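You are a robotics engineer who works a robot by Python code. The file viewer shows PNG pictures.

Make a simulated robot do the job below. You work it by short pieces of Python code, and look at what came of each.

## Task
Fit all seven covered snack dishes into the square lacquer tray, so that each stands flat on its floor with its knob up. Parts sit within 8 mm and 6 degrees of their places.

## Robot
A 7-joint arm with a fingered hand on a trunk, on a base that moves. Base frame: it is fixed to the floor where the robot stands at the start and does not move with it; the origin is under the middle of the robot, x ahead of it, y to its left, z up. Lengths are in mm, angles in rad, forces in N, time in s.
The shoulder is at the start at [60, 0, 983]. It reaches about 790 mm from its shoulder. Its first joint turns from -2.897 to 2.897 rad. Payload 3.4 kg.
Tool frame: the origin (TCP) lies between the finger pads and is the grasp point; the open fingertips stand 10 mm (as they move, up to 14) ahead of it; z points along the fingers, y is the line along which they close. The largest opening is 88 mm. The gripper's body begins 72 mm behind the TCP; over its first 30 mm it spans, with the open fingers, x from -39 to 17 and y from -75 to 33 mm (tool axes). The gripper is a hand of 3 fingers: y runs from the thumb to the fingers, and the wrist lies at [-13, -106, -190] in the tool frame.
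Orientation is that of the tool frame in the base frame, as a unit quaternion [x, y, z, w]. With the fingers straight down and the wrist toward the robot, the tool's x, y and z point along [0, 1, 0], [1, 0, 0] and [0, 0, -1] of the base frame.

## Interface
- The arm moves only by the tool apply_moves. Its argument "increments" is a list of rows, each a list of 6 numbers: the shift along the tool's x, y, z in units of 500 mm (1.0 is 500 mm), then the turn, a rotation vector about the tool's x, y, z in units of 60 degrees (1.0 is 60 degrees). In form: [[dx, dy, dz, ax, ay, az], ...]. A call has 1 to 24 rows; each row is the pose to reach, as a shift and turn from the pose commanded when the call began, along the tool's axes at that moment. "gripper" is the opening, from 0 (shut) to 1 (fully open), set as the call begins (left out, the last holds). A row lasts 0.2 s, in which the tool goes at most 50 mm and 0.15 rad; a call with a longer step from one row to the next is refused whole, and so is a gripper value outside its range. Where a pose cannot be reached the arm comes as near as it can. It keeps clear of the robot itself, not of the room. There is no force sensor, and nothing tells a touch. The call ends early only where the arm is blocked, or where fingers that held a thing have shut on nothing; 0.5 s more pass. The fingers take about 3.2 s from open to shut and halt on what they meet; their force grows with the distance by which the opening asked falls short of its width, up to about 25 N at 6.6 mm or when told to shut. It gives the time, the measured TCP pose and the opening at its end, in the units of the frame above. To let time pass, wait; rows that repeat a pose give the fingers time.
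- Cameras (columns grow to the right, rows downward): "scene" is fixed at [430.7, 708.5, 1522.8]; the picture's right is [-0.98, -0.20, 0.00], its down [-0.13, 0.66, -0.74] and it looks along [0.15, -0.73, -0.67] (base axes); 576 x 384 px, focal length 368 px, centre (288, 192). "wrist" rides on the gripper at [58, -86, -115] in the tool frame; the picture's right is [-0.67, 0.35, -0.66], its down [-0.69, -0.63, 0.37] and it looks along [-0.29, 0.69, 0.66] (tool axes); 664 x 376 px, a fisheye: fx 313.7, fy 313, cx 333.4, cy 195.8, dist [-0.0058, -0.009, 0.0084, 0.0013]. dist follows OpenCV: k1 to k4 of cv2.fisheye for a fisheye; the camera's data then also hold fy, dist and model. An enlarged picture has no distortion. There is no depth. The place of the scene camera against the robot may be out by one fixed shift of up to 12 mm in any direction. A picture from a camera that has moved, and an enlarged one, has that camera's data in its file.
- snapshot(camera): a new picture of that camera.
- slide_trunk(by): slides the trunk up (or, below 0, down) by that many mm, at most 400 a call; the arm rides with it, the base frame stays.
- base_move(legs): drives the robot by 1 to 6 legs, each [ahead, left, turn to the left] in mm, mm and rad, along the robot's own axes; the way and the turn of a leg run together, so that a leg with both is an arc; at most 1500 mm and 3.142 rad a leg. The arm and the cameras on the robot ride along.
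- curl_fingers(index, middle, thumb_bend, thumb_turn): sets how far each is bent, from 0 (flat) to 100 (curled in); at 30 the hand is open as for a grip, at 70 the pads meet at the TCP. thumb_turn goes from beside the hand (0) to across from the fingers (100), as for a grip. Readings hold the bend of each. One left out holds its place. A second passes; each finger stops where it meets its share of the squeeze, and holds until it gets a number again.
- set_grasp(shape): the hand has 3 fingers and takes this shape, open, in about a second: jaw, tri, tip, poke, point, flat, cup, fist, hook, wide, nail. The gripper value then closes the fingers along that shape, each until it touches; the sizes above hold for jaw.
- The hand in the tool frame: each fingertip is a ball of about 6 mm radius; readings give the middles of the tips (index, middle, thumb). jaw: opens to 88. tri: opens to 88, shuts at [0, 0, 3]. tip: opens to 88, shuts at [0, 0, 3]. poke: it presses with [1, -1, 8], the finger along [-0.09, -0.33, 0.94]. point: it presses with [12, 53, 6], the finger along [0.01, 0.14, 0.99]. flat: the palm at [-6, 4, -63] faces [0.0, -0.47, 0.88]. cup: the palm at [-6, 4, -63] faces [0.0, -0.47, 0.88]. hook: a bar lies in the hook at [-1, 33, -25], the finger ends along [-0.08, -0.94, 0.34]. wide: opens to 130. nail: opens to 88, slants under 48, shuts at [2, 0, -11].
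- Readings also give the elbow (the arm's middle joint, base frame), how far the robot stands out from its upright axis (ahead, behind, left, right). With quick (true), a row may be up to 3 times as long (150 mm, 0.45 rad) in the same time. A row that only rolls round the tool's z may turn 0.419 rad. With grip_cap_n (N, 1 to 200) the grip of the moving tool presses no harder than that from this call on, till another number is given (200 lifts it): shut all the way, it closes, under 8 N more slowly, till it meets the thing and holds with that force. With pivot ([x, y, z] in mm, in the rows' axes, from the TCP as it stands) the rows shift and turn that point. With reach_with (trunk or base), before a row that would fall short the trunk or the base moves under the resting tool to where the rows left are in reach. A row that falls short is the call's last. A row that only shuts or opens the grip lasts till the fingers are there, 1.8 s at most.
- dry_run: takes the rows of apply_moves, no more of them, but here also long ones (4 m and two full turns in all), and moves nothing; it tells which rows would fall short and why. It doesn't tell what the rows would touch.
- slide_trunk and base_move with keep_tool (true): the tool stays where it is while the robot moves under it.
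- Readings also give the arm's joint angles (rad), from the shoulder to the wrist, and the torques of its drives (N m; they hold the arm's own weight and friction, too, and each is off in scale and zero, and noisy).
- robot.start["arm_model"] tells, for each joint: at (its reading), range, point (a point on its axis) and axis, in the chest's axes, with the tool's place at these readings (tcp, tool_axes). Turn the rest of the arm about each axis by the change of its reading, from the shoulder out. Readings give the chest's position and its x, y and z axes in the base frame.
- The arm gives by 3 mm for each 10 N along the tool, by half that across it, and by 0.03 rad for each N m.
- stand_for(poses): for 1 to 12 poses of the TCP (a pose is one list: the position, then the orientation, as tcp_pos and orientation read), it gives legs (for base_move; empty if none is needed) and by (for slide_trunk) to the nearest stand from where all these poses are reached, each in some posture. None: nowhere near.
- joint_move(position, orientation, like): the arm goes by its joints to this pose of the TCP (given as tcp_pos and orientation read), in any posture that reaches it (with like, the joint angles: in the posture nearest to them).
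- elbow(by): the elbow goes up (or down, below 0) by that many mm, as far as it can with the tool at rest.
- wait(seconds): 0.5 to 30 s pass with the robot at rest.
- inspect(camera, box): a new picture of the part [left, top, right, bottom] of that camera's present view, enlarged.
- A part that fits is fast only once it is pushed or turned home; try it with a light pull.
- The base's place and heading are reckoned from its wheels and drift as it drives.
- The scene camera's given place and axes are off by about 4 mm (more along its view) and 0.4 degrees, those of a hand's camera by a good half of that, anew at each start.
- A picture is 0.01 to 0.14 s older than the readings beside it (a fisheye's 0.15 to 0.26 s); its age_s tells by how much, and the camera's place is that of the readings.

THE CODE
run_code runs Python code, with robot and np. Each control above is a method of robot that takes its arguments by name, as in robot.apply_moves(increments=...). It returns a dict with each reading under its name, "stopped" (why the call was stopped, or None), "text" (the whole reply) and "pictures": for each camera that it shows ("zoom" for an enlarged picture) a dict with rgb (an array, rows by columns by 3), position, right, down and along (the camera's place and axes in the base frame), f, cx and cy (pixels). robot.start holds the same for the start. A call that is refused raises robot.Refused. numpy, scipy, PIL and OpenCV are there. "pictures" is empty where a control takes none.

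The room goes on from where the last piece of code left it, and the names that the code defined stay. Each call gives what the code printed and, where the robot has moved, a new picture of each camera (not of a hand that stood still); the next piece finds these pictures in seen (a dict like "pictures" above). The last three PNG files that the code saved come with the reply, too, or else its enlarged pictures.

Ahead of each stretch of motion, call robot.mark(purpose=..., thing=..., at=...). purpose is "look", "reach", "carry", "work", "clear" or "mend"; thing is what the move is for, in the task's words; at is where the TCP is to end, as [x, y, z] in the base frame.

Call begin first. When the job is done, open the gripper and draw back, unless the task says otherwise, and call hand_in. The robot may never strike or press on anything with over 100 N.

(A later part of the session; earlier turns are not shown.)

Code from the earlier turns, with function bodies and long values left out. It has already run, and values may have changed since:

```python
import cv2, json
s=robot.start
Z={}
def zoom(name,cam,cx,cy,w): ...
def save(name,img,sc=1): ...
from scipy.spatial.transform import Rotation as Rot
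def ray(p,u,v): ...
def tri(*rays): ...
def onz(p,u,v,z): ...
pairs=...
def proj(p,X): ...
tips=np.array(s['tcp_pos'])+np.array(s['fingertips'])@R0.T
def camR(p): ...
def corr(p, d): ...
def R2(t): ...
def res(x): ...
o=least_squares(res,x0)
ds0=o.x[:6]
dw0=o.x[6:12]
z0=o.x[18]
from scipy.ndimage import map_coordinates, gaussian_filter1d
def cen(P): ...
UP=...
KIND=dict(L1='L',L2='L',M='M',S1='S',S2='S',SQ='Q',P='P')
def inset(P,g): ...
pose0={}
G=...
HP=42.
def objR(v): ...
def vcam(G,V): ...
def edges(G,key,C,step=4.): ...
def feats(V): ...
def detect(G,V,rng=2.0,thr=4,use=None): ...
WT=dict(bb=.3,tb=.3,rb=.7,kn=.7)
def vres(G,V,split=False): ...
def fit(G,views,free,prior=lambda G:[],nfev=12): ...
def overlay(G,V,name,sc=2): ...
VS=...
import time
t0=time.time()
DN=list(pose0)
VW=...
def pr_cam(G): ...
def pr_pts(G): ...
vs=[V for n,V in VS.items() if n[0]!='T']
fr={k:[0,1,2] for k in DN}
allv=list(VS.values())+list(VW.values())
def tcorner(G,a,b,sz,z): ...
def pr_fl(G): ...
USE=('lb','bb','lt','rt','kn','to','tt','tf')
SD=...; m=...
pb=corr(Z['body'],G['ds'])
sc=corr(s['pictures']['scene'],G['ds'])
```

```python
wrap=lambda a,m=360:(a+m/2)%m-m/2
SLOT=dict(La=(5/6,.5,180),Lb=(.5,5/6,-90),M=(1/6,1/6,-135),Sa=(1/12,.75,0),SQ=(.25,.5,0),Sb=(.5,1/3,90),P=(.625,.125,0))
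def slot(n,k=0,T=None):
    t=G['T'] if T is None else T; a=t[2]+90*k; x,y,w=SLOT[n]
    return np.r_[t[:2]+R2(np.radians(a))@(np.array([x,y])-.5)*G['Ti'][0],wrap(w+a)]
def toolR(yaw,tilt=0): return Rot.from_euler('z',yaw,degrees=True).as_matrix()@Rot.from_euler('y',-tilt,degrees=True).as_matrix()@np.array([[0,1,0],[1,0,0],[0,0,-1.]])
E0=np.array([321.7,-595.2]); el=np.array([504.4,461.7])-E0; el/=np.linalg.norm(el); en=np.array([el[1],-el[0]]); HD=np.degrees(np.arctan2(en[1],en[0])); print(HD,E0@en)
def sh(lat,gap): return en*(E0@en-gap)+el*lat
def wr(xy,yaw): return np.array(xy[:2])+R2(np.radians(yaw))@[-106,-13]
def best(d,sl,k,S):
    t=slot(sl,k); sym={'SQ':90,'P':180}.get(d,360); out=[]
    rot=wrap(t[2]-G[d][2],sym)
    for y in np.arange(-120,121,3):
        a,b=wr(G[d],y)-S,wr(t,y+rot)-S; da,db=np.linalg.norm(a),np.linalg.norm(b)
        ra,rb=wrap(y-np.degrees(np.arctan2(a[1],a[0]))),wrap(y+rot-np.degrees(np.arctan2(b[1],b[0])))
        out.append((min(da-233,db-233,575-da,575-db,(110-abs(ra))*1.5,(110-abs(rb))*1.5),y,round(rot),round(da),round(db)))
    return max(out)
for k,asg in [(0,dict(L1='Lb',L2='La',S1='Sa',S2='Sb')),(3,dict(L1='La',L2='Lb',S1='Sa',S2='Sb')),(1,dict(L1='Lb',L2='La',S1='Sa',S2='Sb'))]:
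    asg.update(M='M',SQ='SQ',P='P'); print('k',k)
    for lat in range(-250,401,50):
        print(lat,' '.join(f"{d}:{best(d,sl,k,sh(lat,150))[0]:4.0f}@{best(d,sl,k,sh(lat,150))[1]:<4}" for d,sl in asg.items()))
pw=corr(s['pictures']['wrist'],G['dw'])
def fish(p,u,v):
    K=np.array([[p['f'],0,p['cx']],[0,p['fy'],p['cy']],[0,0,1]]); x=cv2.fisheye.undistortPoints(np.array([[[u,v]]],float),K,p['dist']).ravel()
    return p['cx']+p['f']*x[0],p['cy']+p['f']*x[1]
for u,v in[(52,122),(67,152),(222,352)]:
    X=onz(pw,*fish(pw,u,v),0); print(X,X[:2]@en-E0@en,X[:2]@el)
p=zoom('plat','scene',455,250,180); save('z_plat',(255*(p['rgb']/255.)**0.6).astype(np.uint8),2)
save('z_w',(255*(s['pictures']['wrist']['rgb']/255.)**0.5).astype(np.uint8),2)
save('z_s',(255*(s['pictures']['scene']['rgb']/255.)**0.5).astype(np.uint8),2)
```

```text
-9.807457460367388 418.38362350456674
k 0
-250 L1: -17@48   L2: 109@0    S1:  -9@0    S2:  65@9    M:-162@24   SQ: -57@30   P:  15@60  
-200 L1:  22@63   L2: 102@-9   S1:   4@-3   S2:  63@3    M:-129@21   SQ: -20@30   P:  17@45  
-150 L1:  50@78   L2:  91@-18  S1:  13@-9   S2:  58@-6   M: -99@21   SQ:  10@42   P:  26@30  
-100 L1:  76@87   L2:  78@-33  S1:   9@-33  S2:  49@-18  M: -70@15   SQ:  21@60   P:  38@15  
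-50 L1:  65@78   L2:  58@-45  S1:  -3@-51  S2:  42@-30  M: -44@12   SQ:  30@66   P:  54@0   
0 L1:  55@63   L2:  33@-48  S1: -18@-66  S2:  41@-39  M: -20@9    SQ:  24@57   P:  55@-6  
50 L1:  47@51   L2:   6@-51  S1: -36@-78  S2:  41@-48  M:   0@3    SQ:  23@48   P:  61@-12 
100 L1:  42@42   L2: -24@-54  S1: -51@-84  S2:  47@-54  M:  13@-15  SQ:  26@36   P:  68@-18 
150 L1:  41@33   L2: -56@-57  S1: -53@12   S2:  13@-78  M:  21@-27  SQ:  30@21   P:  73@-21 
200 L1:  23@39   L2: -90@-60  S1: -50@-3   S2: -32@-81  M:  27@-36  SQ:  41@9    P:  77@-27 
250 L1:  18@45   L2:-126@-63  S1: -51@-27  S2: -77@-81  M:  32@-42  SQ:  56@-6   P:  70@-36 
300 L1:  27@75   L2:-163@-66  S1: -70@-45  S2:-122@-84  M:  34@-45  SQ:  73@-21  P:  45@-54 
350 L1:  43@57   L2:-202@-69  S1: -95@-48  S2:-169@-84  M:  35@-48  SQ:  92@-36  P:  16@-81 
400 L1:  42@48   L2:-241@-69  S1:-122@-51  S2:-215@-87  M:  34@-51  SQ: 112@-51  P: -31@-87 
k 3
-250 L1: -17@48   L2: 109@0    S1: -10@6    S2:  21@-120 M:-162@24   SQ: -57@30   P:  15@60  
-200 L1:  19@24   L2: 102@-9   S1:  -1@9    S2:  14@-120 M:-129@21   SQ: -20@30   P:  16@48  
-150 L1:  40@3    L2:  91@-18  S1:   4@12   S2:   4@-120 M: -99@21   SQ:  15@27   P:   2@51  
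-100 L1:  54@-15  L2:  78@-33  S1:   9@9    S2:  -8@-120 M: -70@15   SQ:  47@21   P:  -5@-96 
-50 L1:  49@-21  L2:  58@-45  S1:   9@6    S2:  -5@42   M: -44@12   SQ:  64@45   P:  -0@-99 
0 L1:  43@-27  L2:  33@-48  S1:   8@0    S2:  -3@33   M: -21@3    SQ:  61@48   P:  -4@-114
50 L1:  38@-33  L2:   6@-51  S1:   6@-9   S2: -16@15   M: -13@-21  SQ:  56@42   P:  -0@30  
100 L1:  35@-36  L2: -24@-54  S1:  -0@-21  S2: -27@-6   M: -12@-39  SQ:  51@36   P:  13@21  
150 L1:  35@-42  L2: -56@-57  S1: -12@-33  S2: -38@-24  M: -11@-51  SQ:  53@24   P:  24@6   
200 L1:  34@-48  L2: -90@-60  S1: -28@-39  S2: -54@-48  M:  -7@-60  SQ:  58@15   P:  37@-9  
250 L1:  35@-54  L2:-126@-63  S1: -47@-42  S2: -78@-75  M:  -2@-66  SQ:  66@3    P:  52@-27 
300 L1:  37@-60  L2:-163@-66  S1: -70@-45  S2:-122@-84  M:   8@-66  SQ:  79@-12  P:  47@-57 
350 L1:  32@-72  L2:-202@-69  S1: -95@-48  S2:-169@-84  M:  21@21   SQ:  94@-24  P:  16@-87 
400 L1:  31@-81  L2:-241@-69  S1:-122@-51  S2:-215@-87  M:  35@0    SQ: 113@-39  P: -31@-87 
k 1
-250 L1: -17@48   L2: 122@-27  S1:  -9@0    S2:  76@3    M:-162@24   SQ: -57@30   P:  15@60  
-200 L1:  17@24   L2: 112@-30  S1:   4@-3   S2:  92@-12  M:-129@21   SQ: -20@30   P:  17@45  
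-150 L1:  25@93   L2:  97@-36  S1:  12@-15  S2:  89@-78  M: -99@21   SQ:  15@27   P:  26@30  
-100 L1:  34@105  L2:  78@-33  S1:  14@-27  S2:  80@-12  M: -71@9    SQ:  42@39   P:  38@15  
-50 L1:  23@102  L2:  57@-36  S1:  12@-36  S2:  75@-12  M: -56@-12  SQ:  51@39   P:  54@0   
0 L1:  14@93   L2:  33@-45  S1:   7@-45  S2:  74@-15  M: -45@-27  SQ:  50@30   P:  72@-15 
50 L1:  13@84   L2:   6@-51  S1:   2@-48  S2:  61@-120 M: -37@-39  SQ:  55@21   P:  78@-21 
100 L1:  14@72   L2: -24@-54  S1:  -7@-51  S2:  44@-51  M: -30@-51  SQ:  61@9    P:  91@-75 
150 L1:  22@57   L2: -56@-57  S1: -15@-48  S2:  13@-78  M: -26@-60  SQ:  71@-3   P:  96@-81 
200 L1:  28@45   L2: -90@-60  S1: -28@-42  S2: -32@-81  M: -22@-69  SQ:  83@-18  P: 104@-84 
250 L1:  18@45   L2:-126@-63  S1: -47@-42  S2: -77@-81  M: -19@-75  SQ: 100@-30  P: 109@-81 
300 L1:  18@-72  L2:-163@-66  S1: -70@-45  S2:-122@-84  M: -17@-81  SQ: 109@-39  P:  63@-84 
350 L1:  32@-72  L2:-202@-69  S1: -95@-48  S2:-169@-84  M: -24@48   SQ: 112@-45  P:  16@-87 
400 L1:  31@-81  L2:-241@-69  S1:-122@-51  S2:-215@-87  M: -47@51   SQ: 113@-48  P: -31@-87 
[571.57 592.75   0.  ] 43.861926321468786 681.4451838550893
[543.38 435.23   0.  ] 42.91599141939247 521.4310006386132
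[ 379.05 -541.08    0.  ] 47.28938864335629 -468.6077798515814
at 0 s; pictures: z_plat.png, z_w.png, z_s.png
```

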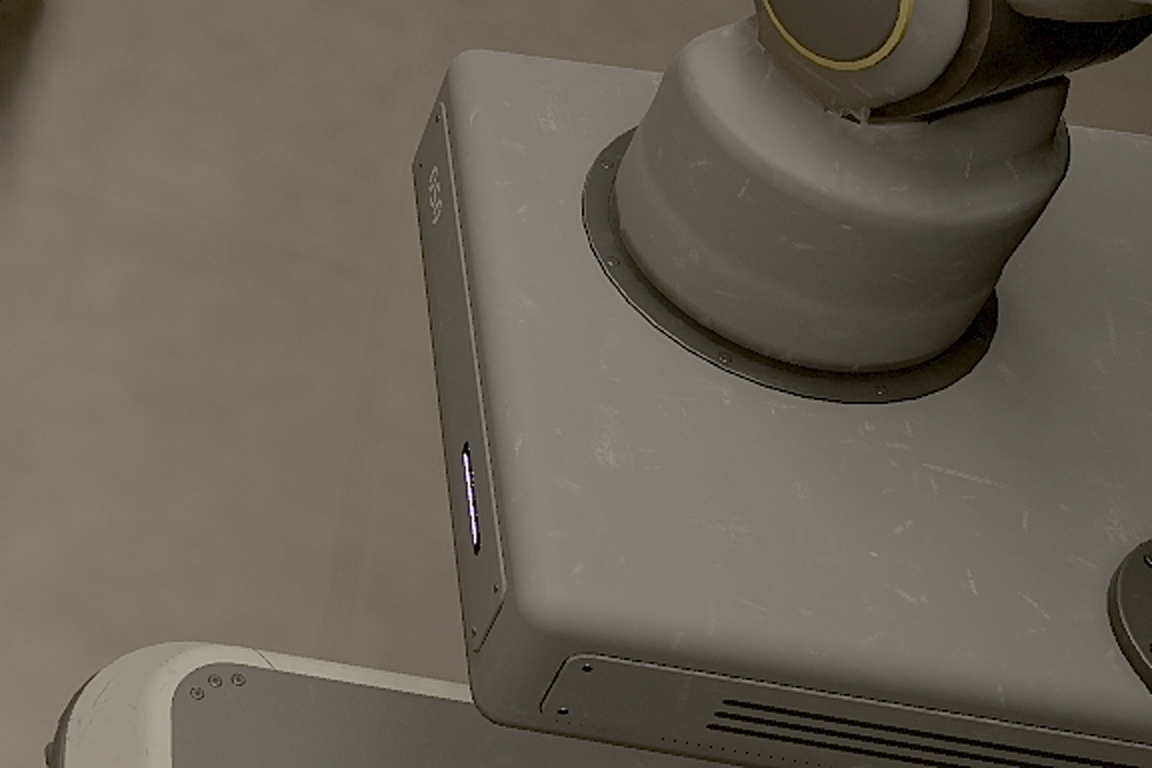

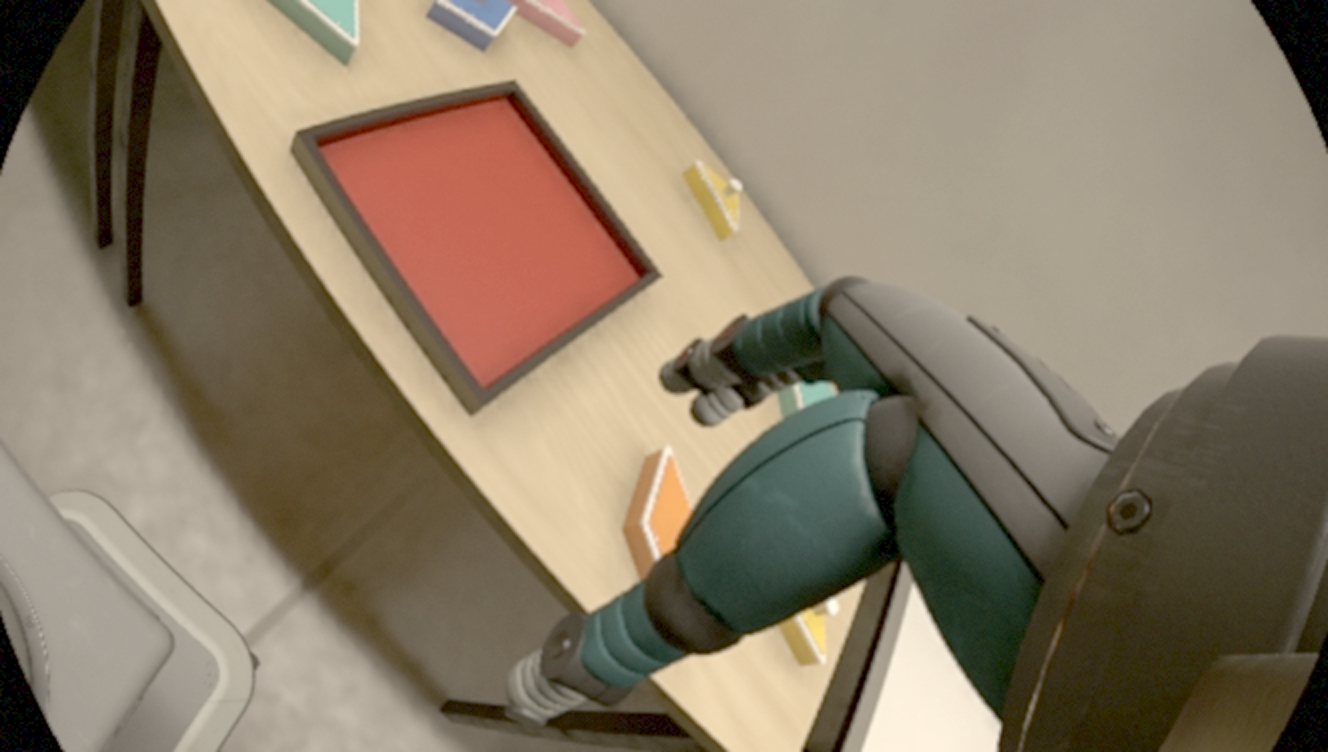

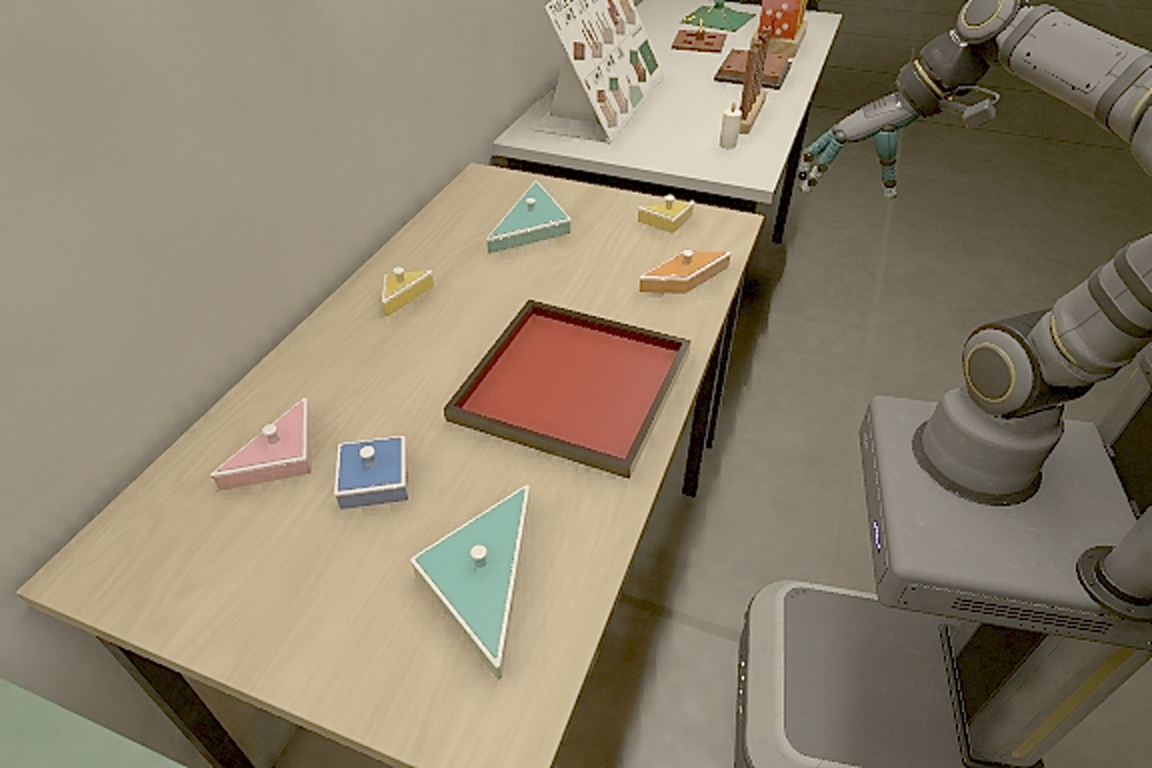

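```python
print([onz(pw,*fish(pw,u/2,v/2),820) for u,v in[(0,441),(56,507),(120,570),(168,622)]])
AM=s['arm_model']; AP=np.array(AM['point']);AX=np.array(AM['axis']);AQ=np.array(AM['at']);ARG=np.array(AM['range'])
def fk(q):
    R=np.eye(3);t=np.zeros(3);pts=[]
    for i in range(7):
        pts.append(R@AP[i]+t); Ri=Rot.from_rotvec(AX[i]/np.linalg.norm(AX[i])*(q[i]-AQ[i])).as_matrix(); t=R@(AP[i]-Ri@AP[i])+t; R=R@Ri
    return R@np.array(AM['tcp'])+t,R@np.array(AM['tool_axes']).T,np.array(pts)
CP=np.array(s['tcp_pos']); CR=toolR(0)
def row(p,R,P0=None,Ro=None):
    P0=CP if P0 is None else P0; Ro=CR if Ro is None else Ro
    return [float(a) for a in np.r_[Ro.T@(p-P0)/500,Rot.from_matrix(Ro.T@R).as_rotvec()/np.radians(60)]]
def emul(lat,gap,poses,dz=0):
    O=sh(lat,gap)-60*en; rows=[]
    for x,y,z,w in poses:
        xy=R2(np.radians(-HD))@(np.array([x,y])-O); rows.append(row(np.r_[xy,z-dz],toolR(w-HD)))
    return robot.dry_run(increments=rows)
ASG=dict(L1='Lb',L2='La',S1='Sa',S2='Sb',M='M',SQ='SQ',P='P')
def seq(d,y):
    t=slot(ASG[d]); rot=wrap(t[2]-G[d][2],{'SQ':90,'P':180}.get(d,360))
    return [(*G[d][:2],920,y),(*G[d][:2],840,y),(*G[d][:2],920,y),(*t[:2],920,y+rot),(*t[:2],848,y+rot)]
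for d,y in [('L1',45),('SQ',15),('M',-22)]:
    r=emul(180,148,seq(d,y),0); print(d,r['text'])
print(r.keys())
for d,y in [('P',10),('S2',-15),('S1',-5),('L2',-20)]:
    r=emul(-140,145,seq(d,y),0); print(d,r['text'])
```

```text
[array([173.28,  51.7 , 820.  ]), array([175.01,  -0.38, 820.  ]), array([178.06, -51.38, 820.  ]), array([175.92, -89.78, 820.  ])]
L1 every row is in reach
fingertips at the last pose, as now bent (base frame): [[413.0, -87.0, 847.0], [402.0, -96.0, 846.0], [350.0, -11.0, 848.0]]
SQ every row is in reach
fingertips at the last pose, as now bent (base frame): [[352.0, -97.0, 847.0], [362.0, -108.0, 846.0], [276.0, -161.0, 848.0]]
M every row is in reach
fingertips at the last pose, as now bent (base frame): [[328.0, -176.0, 847.0], [338.0, -186.0, 846.0], [255.0, -244.0, 848.0]]
dict_keys(['stopped', 'text', 'every row is in reach', 'fingertips at the last pose, as now bent (base frame)', 'pictures'])
P would fall short: row 4, 5 (row 4: joint 4 at its end (1 is at the shoulder); short by 209.0 mm and 0.96 rad; another posture of the arm reaches the last pose; with reach_with the robot looks for a place from which the rows are in reach)
fingertips at the last pose, as now bent (base frame): [[440.0, 63.0, 847.0], [431.0, 53.0, 846.0], [367.0, 131.0, 848.0]]
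S2 would fall short: row 4, 5 (row 4: the arm would meet the robot's body; short by 61.0 mm and 0.087 rad; another posture of the arm reaches the last pose; with reach_with the robot looks for a place from which the rows are in reach)
fingertips at the last pose, as now bent (base frame): [[415.0, 120.0, 847.0], [407.0, 109.0, 846.0], [334.0, 178.0, 848.0]]
S1 every row is in reach
fingertips at the last pose, as now bent (base frame): [[319.0, 273.0, 847.0], [325.0, 260.0, 846.0], [227.0, 235.0, 848.0]]
L2 every row is in reach
fingertips at the last pose, as now bent (base frame): [[505.0, 179.0, 847.0], [503.0, 165.0, 846.0], [407.0, 196.0, 848.0]]
at 0 s; pictures: scene, wrist
```

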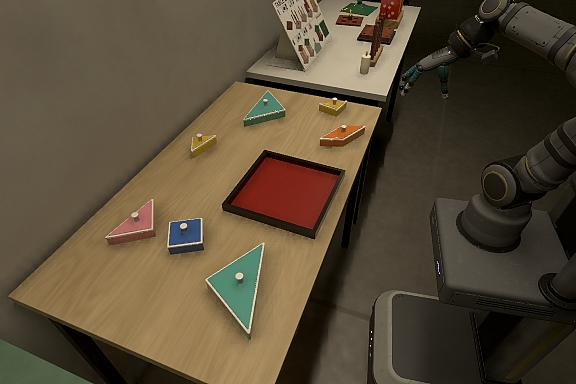

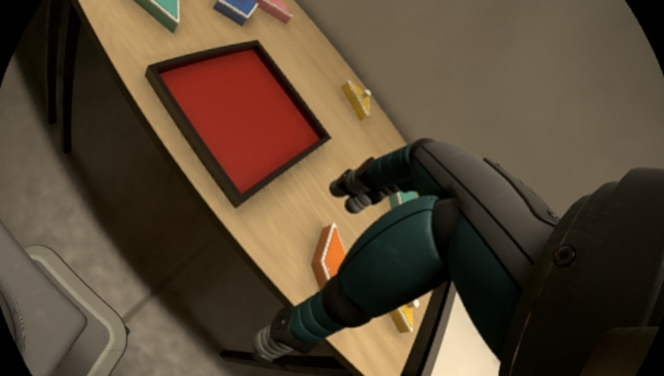

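```python
LOG=[]
def show(r):
    LOG.append({k:v for k,v in r.items() if k!='pictures'}); R=Rot.from_quat(r['orientation']).as_matrix()
    print('t',r['t'],'stopped',r['stopped'],'tcp',r['tcp_pos'],'cmd',CP,'rot err deg',np.degrees(Rot.from_matrix(R@CR.T).as_rotvec()),'grip',r['grip_width'],'tips',r['fingertips'])
    print('  q',r['joint angles'],'elbow',r['elbow'],'chest',r['chest position'],'base',r['robot x, y, heading'],'tq',r['joint torques'])
def yawof(R): return np.degrees(np.arctan2(R[1,1],R[0,1]))
O=sh(180,150)-60*en; th=np.radians(HD); v=R2(-th/2)@O/np.sinc(th/2/np.pi); print(O,v)
robot.mark(purpose='reach',thing='large green snack dish (left)',at=[623,280,838])
r=robot.base_move(legs=[[float(v[0]),float(v[1]),float(th)]])
CP=np.r_[O+R2(th)@CP[:2],CP[2]]; CR=toolR(HD); show(r); print(r['text'])
```

```text
[236.   141.87] [223.28 161.73]
t 2.2 stopped None tcp [463.4, -74.5, 1079.4] cmd [ 465.88  -74.04 1079.  ] rot err deg [-0.09 -0.07 -0.33] grip 87.5 tips [[5.3, 49.1, 1.7], [-8.4, 50.6, 2.7], [0.5, -50.3, 1.4]]
  q [1.045, -0.518, -0.026, 2.058, 0.567, 1.302, -1.14] elbow [256.5, 226.1, 1225.9] chest [234.5, 142.6, 983.4] base [237.7, 139.0, -0.178] tq [0.11, -1.49, -0.07, -4.44, 0.41, -0.13, 0.01]
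t: 2.2
tcp_pos: [463.4, -74.5, 1079.4]
orientation: [0.767, 0.642, 0.0, 0.001]
grip_width: 87.5
shape: jaw
bend: [30.0, 30.0, 30.0, 97.0]
fingertips: [[5.3, 49.1, 1.7], [-8.4, 50.6, 2.7], [0.5, -50.3, 1.4]]
joint angles: [1.045, -0.518, -0.026, 2.058, 0.567, 1.302, -1.14]
joint torques: [0.11, -1.49, -0.07, -4.44, 0.41, -0.13, 0.01]
elbow: [256.5, 226.1, 1225.9]
trunk travel left (down, up): [-456.0, 134.0]
robot x, y, heading: [237.7, 139.0, -0.178]
stands out: [327.0, 276.0, 278.0, 278.0]
chest position: [234.5, 142.6, 983.4]
chest axes: [[0.9841, -0.1777, 0.0007], [0.1777, 0.9841, -0.0005], [-0.0006, 0.0007, 1.0]]
at 2 s; pictures: scene, wrist
```

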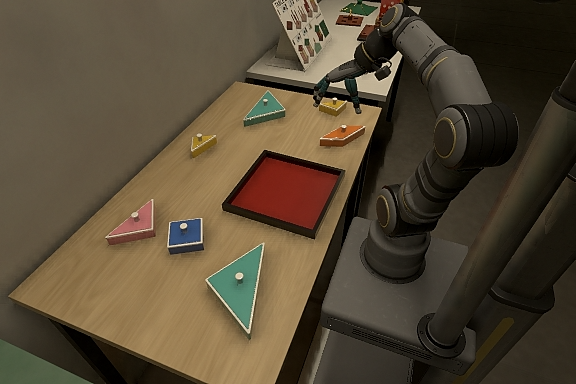

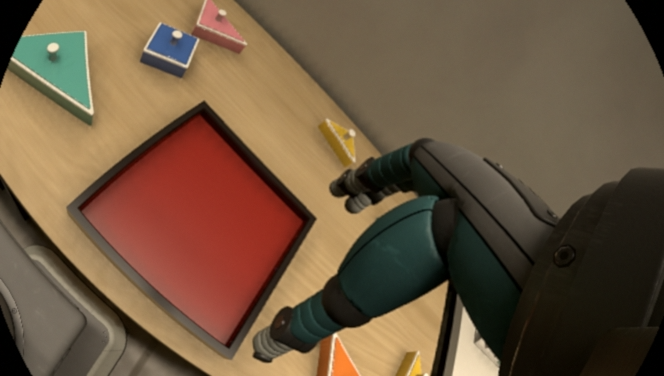

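```python
def fproj(p,X):
    X=np.atleast_2d(X)-p['position']; c=np.c_[X@p['right'],X@p['down'],X@p['along']]; rr=np.hypot(c[:,0],c[:,1]); t=np.arctan2(rr,c[:,2]); k=p['dist']
    td=t*(1+k[0]*t**2+k[1]*t**4+k[2]*t**6+k[3]*t**8); return np.c_[p['cx']+p['f']*td*c[:,0]/rr,p['cy']+p['fy']*td*c[:,1]/rr]
def objpts(key):
    if key[0]=='T': return np.array([tcorner({**G,'T':G[key]},a,b,G['To'][0],G['Th'][0]) for a,b in[(1,1),(-1,1),(-1,-1),(1,-1)]])
    v=G[key]; P=inset(UP[KIND[key.split('_')[0]]]*G['S'][0],1)[0]; P=np.r_[np.c_[P,np.zeros(len(P))],np.c_[P,np.full(len(P),31)],[[0,0,58]]]
    return (P-[0,0,HP])@objR(v).T+[v[0],v[1],G['z0'][0]+v[3]+HP]
BASE='b1'; G[BASE]=np.zeros(3)
def wview(X,obj,own=None,pad=10,full=None):
    full=full or robot.snapshot(camera='wrist')['pictures']['wrist']
    u=fproj(vcam(G,dict(p=full,cam='wrist',base=BASE)),X); lo=np.maximum(u.min(0)-pad,[0,0]); hi=np.minimum(u.max(0)+pad,[664,376])
    if (hi-lo).min()<15: return None
    p=robot.inspect(camera='wrist',box=[float(a) for a in np.r_[lo,hi]])['pictures']['zoom']
    if own and own not in G: G[own]=np.zeros(6)
    return dict(p=p,cam='wrist',obj=list(obj),sig=1.,thr=2.5,sp=.7,base=BASE,own=own)
def sview(X,obj,pad=5):
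    u=proj(corr(s['pictures']['scene'],G['ds']),X); c=(u.min(0)+u.max(0))/2; d=u.max(0)-u.min(0)+2*pad; w=max(96,d[0],d[1]*1.5)
    p=robot.inspect(camera='scene',box=[float(a) for a in(c[0]-w/2,c[1]-w/3,c[0]+w/2,c[1]+w/3)])['pictures']['zoom']
    return dict(p=p,cam='scene',obj=list(obj))
def report(vs):
    for V in vs: print(V['cam'],' '.join(f"{ob['key']}.{ob['nm']}:{np.median(d):.2f}({len(d)})" for ob,d in zip(V['obs'],vres(G,V,True))))
full=seen['wrist']; print({k:v for k,v in full.items() if k!='rgb'})
tp=objpts('T'); tc=tp.mean(0)
V1=[wview(objpts(k),[k],full=full) for k in('L1','SQ','M','S1')]+[wview(np.array([tp[i],(tp[i]+tp[i-1])/2,(tp[i]+tp[(i+1)%4])/2]),['T'],full=full) for i in range(4)]
for rng,use in ((8,('kn','to','tt')),(3,USE),(1.2,USE)):
    for V in V1: detect(G,V,rng,use=use)
    print(fit(G,V1,{BASE:None}),G[BASE])
report(V1); overlay(G,V1[0],'o1',1.5); overlay(G,V1[4],'o2',1.5); overlay(G,V1[3],'o3',1.5)
```

```text
{'position': array([ 390.9,   -2. , 1194.6]), 'right': array([ 0.22, -0.72,  0.66]), 'down': array([-0.74, -0.56, -0.37]), 'along': array([ 0.63, -0.4 , -0.66]), 'f': 313.7, 'cx': 333.4, 'cy': 195.8, 'fy': 313.0, 'dist': array([-0.01, -0.01,  0.01,  0.  ]), 'model': 'fisheye', 'age_s': 0.211}
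(np.float64(0.7254652729731705), {'b1': array([0.06, 0.03, 0.01])}) [2.06 2.95 0.26]
(np.float64(0.39561385192675674), {'b1': array([0.03, 0.02, 0.01])}) [1.97 2.92 0.3 ]
(np.float64(0.39341897562249706), {'b1': array([0.03, 0.02, 0.01])}) [1.97 2.92 0.3 ]
wrist L1.lb1:-0.15(51) L1.bb1:0.43(51) L1.lt2:-0.00(37) L1.rt2:-0.70(37) L1.kn:-0.52(22)
wrist SQ.lt0:0.06(16) SQ.rt0:-0.15(16) SQ.lt2:0.15(16) SQ.rt2:-0.05(16) SQ.lb3:0.07(16) SQ.bb3:-0.31(16) SQ.kn:-0.29(22)
wrist M.lb0:0.08(24) M.bb0:-0.26(24) M.lb2:0.03(24) M.kn:0.02(22)
wrist S1.lb1:-0.43(25) S1.bb1:-0.63(25) S1.lt2:0.61(16) S1.rt2:0.55(15) S1.kn:0.44(22)
wrist T.to0:-0.17(26) T.tf0:-0.21(28) T.to3:0.05(23) T.tf3:-0.08(28)
wrist T.to0:-0.07(29) T.tf0:-0.12(29)
wrist T.to2:-0.40(24) T.tf2:-0.40(32)
wrist T.to2:-0.30(23) T.tf2:-0.29(24) T.to3:0.04(24) T.tf3:-0.03(29)
at 2 s; pictures: o1.png, o2.png, o3.png
```

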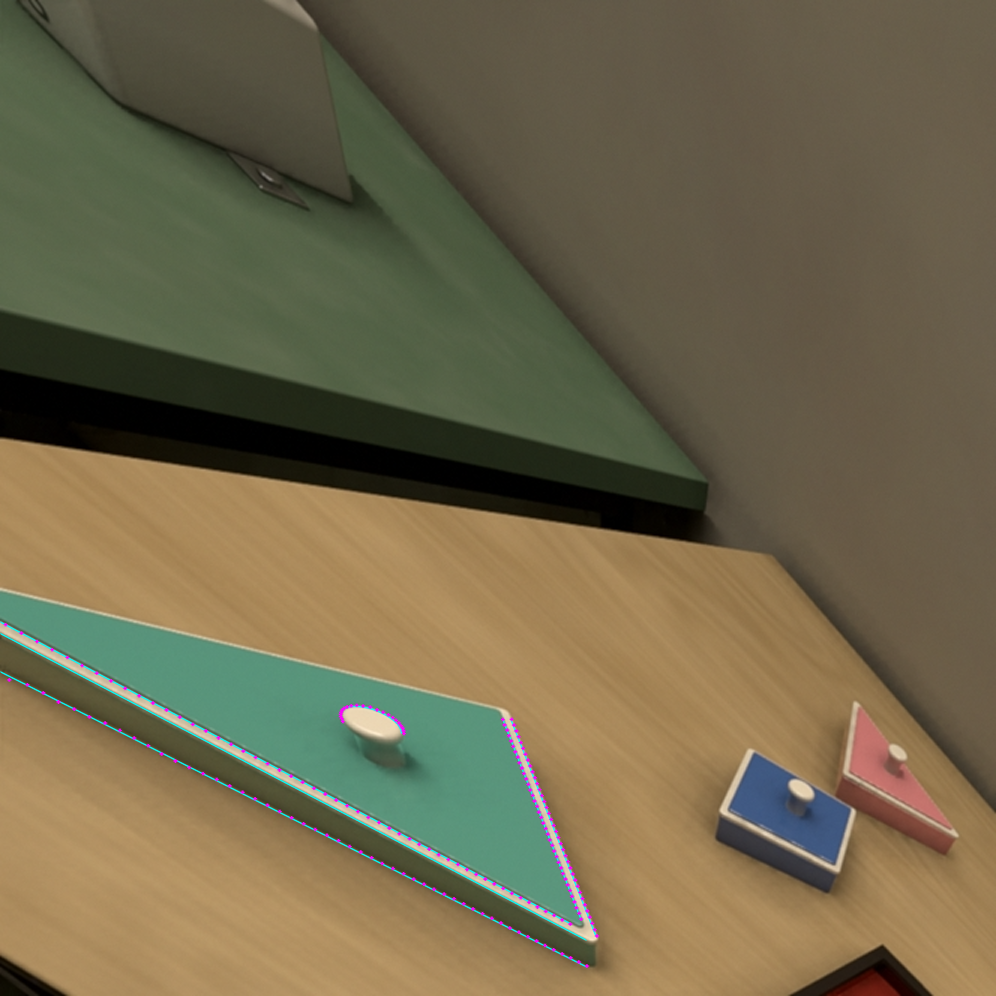

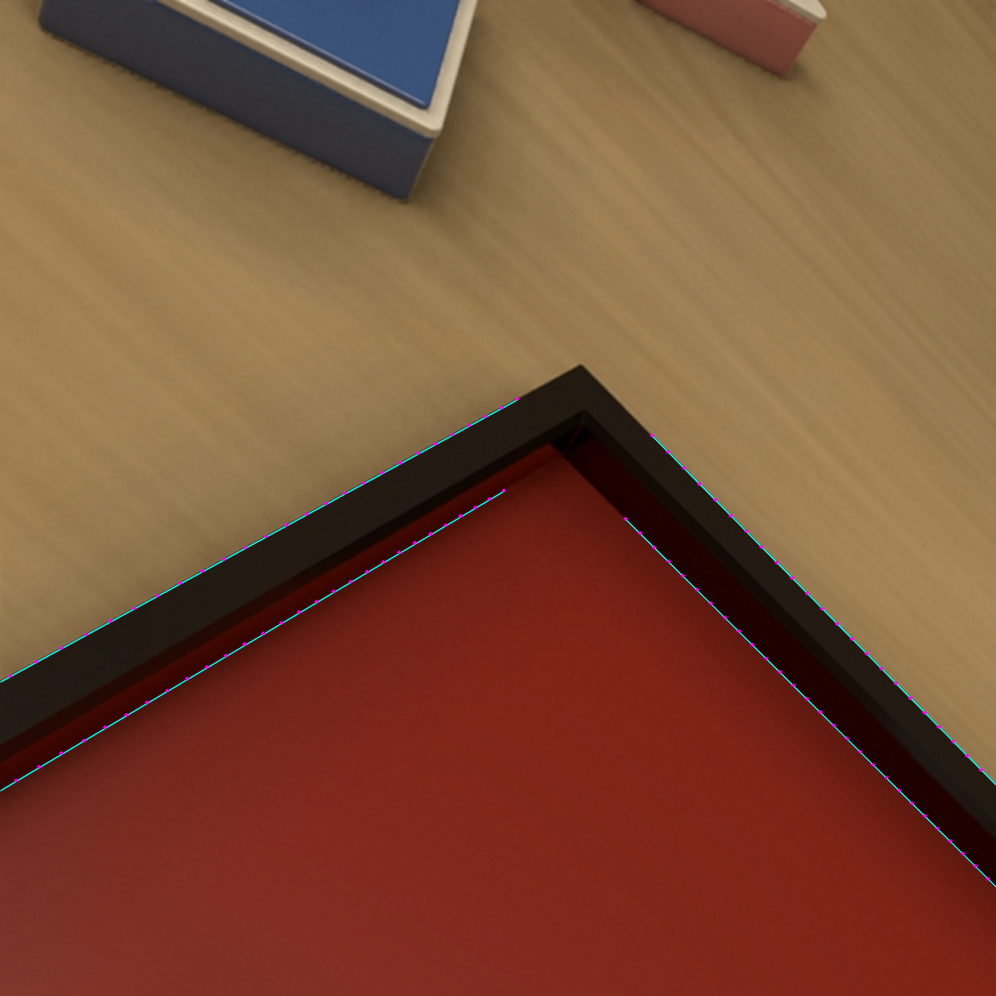

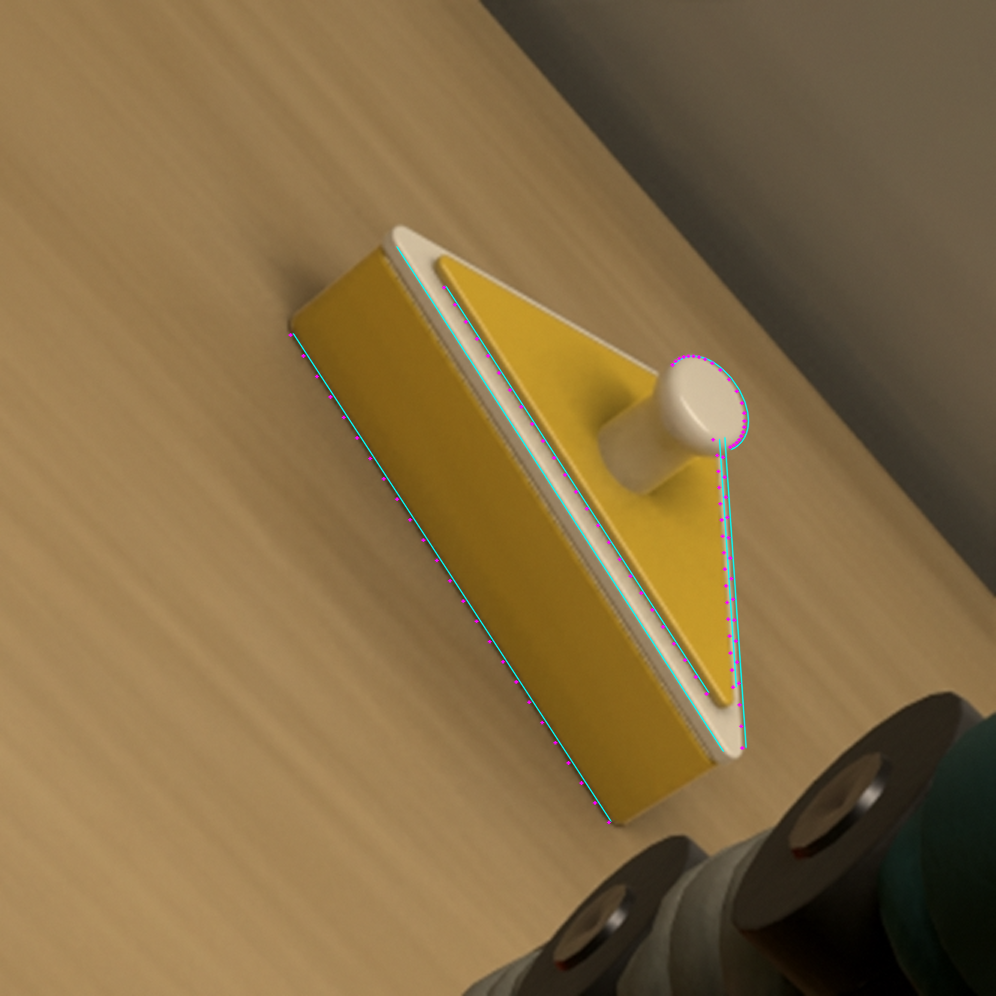

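```python
CP=np.array(r['tcp_pos']); CY=np.degrees(-0.1775); CR=toolR(CY)
BC=np.array([585,-56.])
def w2o(q): b=G[BASE]; return np.r_[R2(-np.radians(b[2]))@(np.array(q[:2])-BC-b[:2])+BC,q[2],q[3]-b[2],q[4:] if len(q)>4 else [0,0]]
def o2w(q): b=G[BASE]; return np.r_[R2(np.radians(b[2]))@(np.array(q[:2])-BC)+BC+b[:2],q[2],q[3]+b[2],q[4:] if len(q)>4 else [0,0]]
CQ=np.r_[CP,CY,0,0]
def qR(q): return Rot.from_rotvec(np.radians([q[4],q[5],0])).as_matrix()@toolR(q[3])
def plan(wps,v=40.,w=7.,blend=40.,nmin=2,vend=None):
    P=[CQ]+[w2o(np.array(q,float)) for q in wps]; dist=lambda d:max(np.linalg.norm(d[:3]),np.linalg.norm(d[3:])*v/w)
    pts=[P[0]]
    for a,b,c in zip(P,P[1:],P[2:]):
        p0=b+(a-b)*min(.5,blend/max(dist(a-b),1e-6)); p1=b+(c-b)*min(.5,blend/max(dist(c-b),1e-6))
        pts+=[(1-t)**2*p0+2*t*(1-t)*b+t*t*p1 for t in np.linspace(0,1,12)]
    pts=np.array(pts+[P[-1]]); L=np.r_[0,np.cumsum([dist(d) for d in np.diff(pts,axis=0)])]
    for n in range(nmin,60):
        i=np.arange(n); st=np.minimum(1,np.minimum((i+1)/3.5,(n-i)/4.))
        if L[-1]/st.sum()<=v: break
    ss=np.cumsum(st)/st.sum()*L[-1]
    return np.array([np.interp(ss,L,pts[:,k]) for k in range(6)]).T
def go(wps,dry=False,hold=0,**kw):
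    global CQ,CP,CR,r
    pk={k:kw.pop(k) for k in('v','w','blend','nmin') if k in kw}
    Q=plan(wps,**pk) if wps else np.array([CQ]); rows=[row(q[:3],qR(q)) for q in Q]; rows+=[rows[-1]]*hold
    assert len(rows)<=24,len(rows)
    d=robot.dry_run(increments=rows)
    if dry or 'every row is in reach' not in d['text']:
        print(len(rows),d['text']); assert dry; return
    r=robot.apply_moves(increments=rows,**kw)
    CQ=Q[-1].copy(); CP=CQ[:3].copy(); CR=qR(CQ); print(len(rows),'rows',end=' '); show(r)
    if r['stopped']: print(r['text'])
    return r
def grasp_q(d,yaw,z): return np.r_[G[d][:2]-(toolR(yaw)@np.r_[KOFF,0])[:2],z,yaw]
KOFF=np.array([-1.5,0.])
robot.mark(purpose='reach',thing='large green snack dish (left)',at=[623,277,838])
go([grasp_q('L1',50,950)+[-20,-25,0,-3],grasp_q('L1',50,888)],gripper=0.45);
```

```text
14 rows t 6.7 stopped None tcp [623.9, 276.1, 890.3] cmd [622.11 277.71 888.  ] rot err deg [-0.25 -0.03 -0.04] grip 39.7 tips [[4.5, 24.2, 2.4], [-8.7, 26.2, 3.0], [0.6, -27.0, 3.2]]
  q [1.274, -1.002, 1.326, 2.325, 1.653, 1.354, -1.658] elbow [302.4, 349.6, 1131.4] chest [234.6, 143.0, 983.0] base [237.5, 138.9, -0.178] tq [0.53, 5.4, -4.33, -2.47, 0.37, 0.16, -0.01]
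at 7 s; pictures: scene, wrist
```

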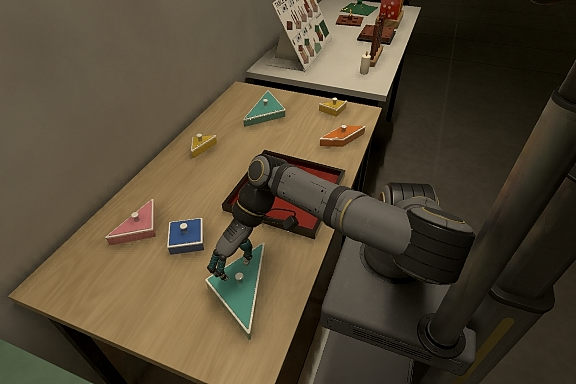

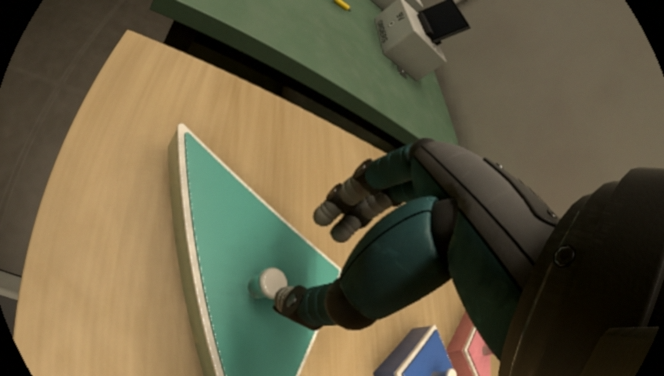

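```python
full=seen['wrist']; print({k:v for k,v in full.items() if k!='rgb'})
def knob(k,z=45): v=G[k]; return np.array([v[0],v[1],G['z0'][0]+v[3]+z])
def box3(c,a): return np.array(c)+np.array([[i,j,k] for i in(-a,a) for j in(-a,a) for k in(-a,a)])
op=objpts('L1')
V2=[wview(box3(knob('L1'),28),['L1'],'v2',full=full),wview(np.array([op[4],knob('L1'),op[3],op[1]]),['L1'],'v2',full=full),wview(np.r_[objpts('SQ'),objpts('M')],['SQ','M'],'v2',full=full)]
S2v=sview(box3(knob('L1',80),40),['L1'])
G['v0']=np.zeros(6);G['v1']=np.zeros(6)
for V in VW.values(): V['own']='v0'
for V in V1: V['own']='v1'
def pr_own(G,ks,sp=1.,sr=.1): return [a for k in ks for a in list(G[k][:3]/sp)+list(G[k][3:]/sr)]
for rng,use in ((6,('kn','lb','lt')),(3,USE),(1.2,USE)):
    for V in V2: detect(G,V,rng,use=use)
    print(fit(G,V2,{'v2':None},lambda G:pr_own(G,['v2'],5,.3)),G['v2'])
report(V2)
def tipover(V,name,P,R,tp,sc=2):
    p=vcam(G,V); im=cv2.resize((255*(V['p']['rgb']/255.)**.7).astype(np.uint8),None,fx=sc,fy=sc,interpolation=cv2.INTER_CUBIC).copy()
    for X in P+np.array(tp)@R.T:
        d=X-p['position']; d/=np.linalg.norm(d); e1=np.cross(d,[0,0,1]); e1/=np.linalg.norm(e1); e2=np.cross(d,e1); a=np.linspace(0,2*np.pi,40)[:,None]
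        cv2.polylines(im,[np.round((proj(p,X+6*(np.cos(a)*e1+np.sin(a)*e2))*sc-.5)*16).astype(np.int32)],True,(255,0,0),1,cv2.LINE_AA,4)
    save(name,im)
qw=o2w(CQ)
overlay(G,V2[1],'o1',1.5); tipover(V2[0],'o2',qw[:3],qR(qw),r['fingertips'],1.5); tipover(S2v,'o3',qw[:3],qR(qw),r['fingertips'])
```

```text
{'position': array([ 523.6,  251.1, 1004.4]), 'right': array([ 0.74, -0.17,  0.66]), 'down': array([ 0.11, -0.93, -0.36]), 'along': array([ 0.67,  0.34, -0.66]), 'f': 313.7, 'cx': 333.4, 'cy': 195.8, 'fy': 313.0, 'dist': array([-0.01, -0.01,  0.01,  0.  ]), 'model': 'fisheye', 'age_s': 0.205}
(np.float64(0.5945719011072825), {'v2': array([0.23, 0.41, 0.17, 0.09, 0.06, 0.03])}) [ 1.78 -1.3  -0.72  1.02 -0.36  0.3 ]
(np.float64(0.5553359566073311), {'v2': array([0.15, 0.27, 0.11, 0.06, 0.04, 0.02])}) [-1.12 -4.78  3.08  0.35 -0.08  0.02]
(np.float64(0.3803021048251815), {'v2': array([0.14, 0.26, 0.11, 0.06, 0.04, 0.02])}) [-1.1  -5.43  3.25  0.21 -0.12 -0.03]
wrist L1.lt0:-0.00(22) L1.rt0:-0.05(20) L1.lb1:0.02(25) L1.lt2:0.08(7) L1.rt2:0.06(5) L1.kn:0.32(20)
wrist L1.lt0:0.04(37) L1.rt0:-0.03(37) L1.lb1:0.05(27) L1.kn:0.33(19)
wrist SQ.lb2:0.15(16) SQ.bb2:-0.53(10) SQ.lb3:-0.20(10) SQ.bb3:-0.73(10) SQ.kn:-0.61(22) M.lb0:0.11(22) M.bb0:-0.51(13) M.lb2:-0.15(10) M.bb2:-1.08(21)
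at 7 s; pictures: o1.png, o2.png, o3.png
```

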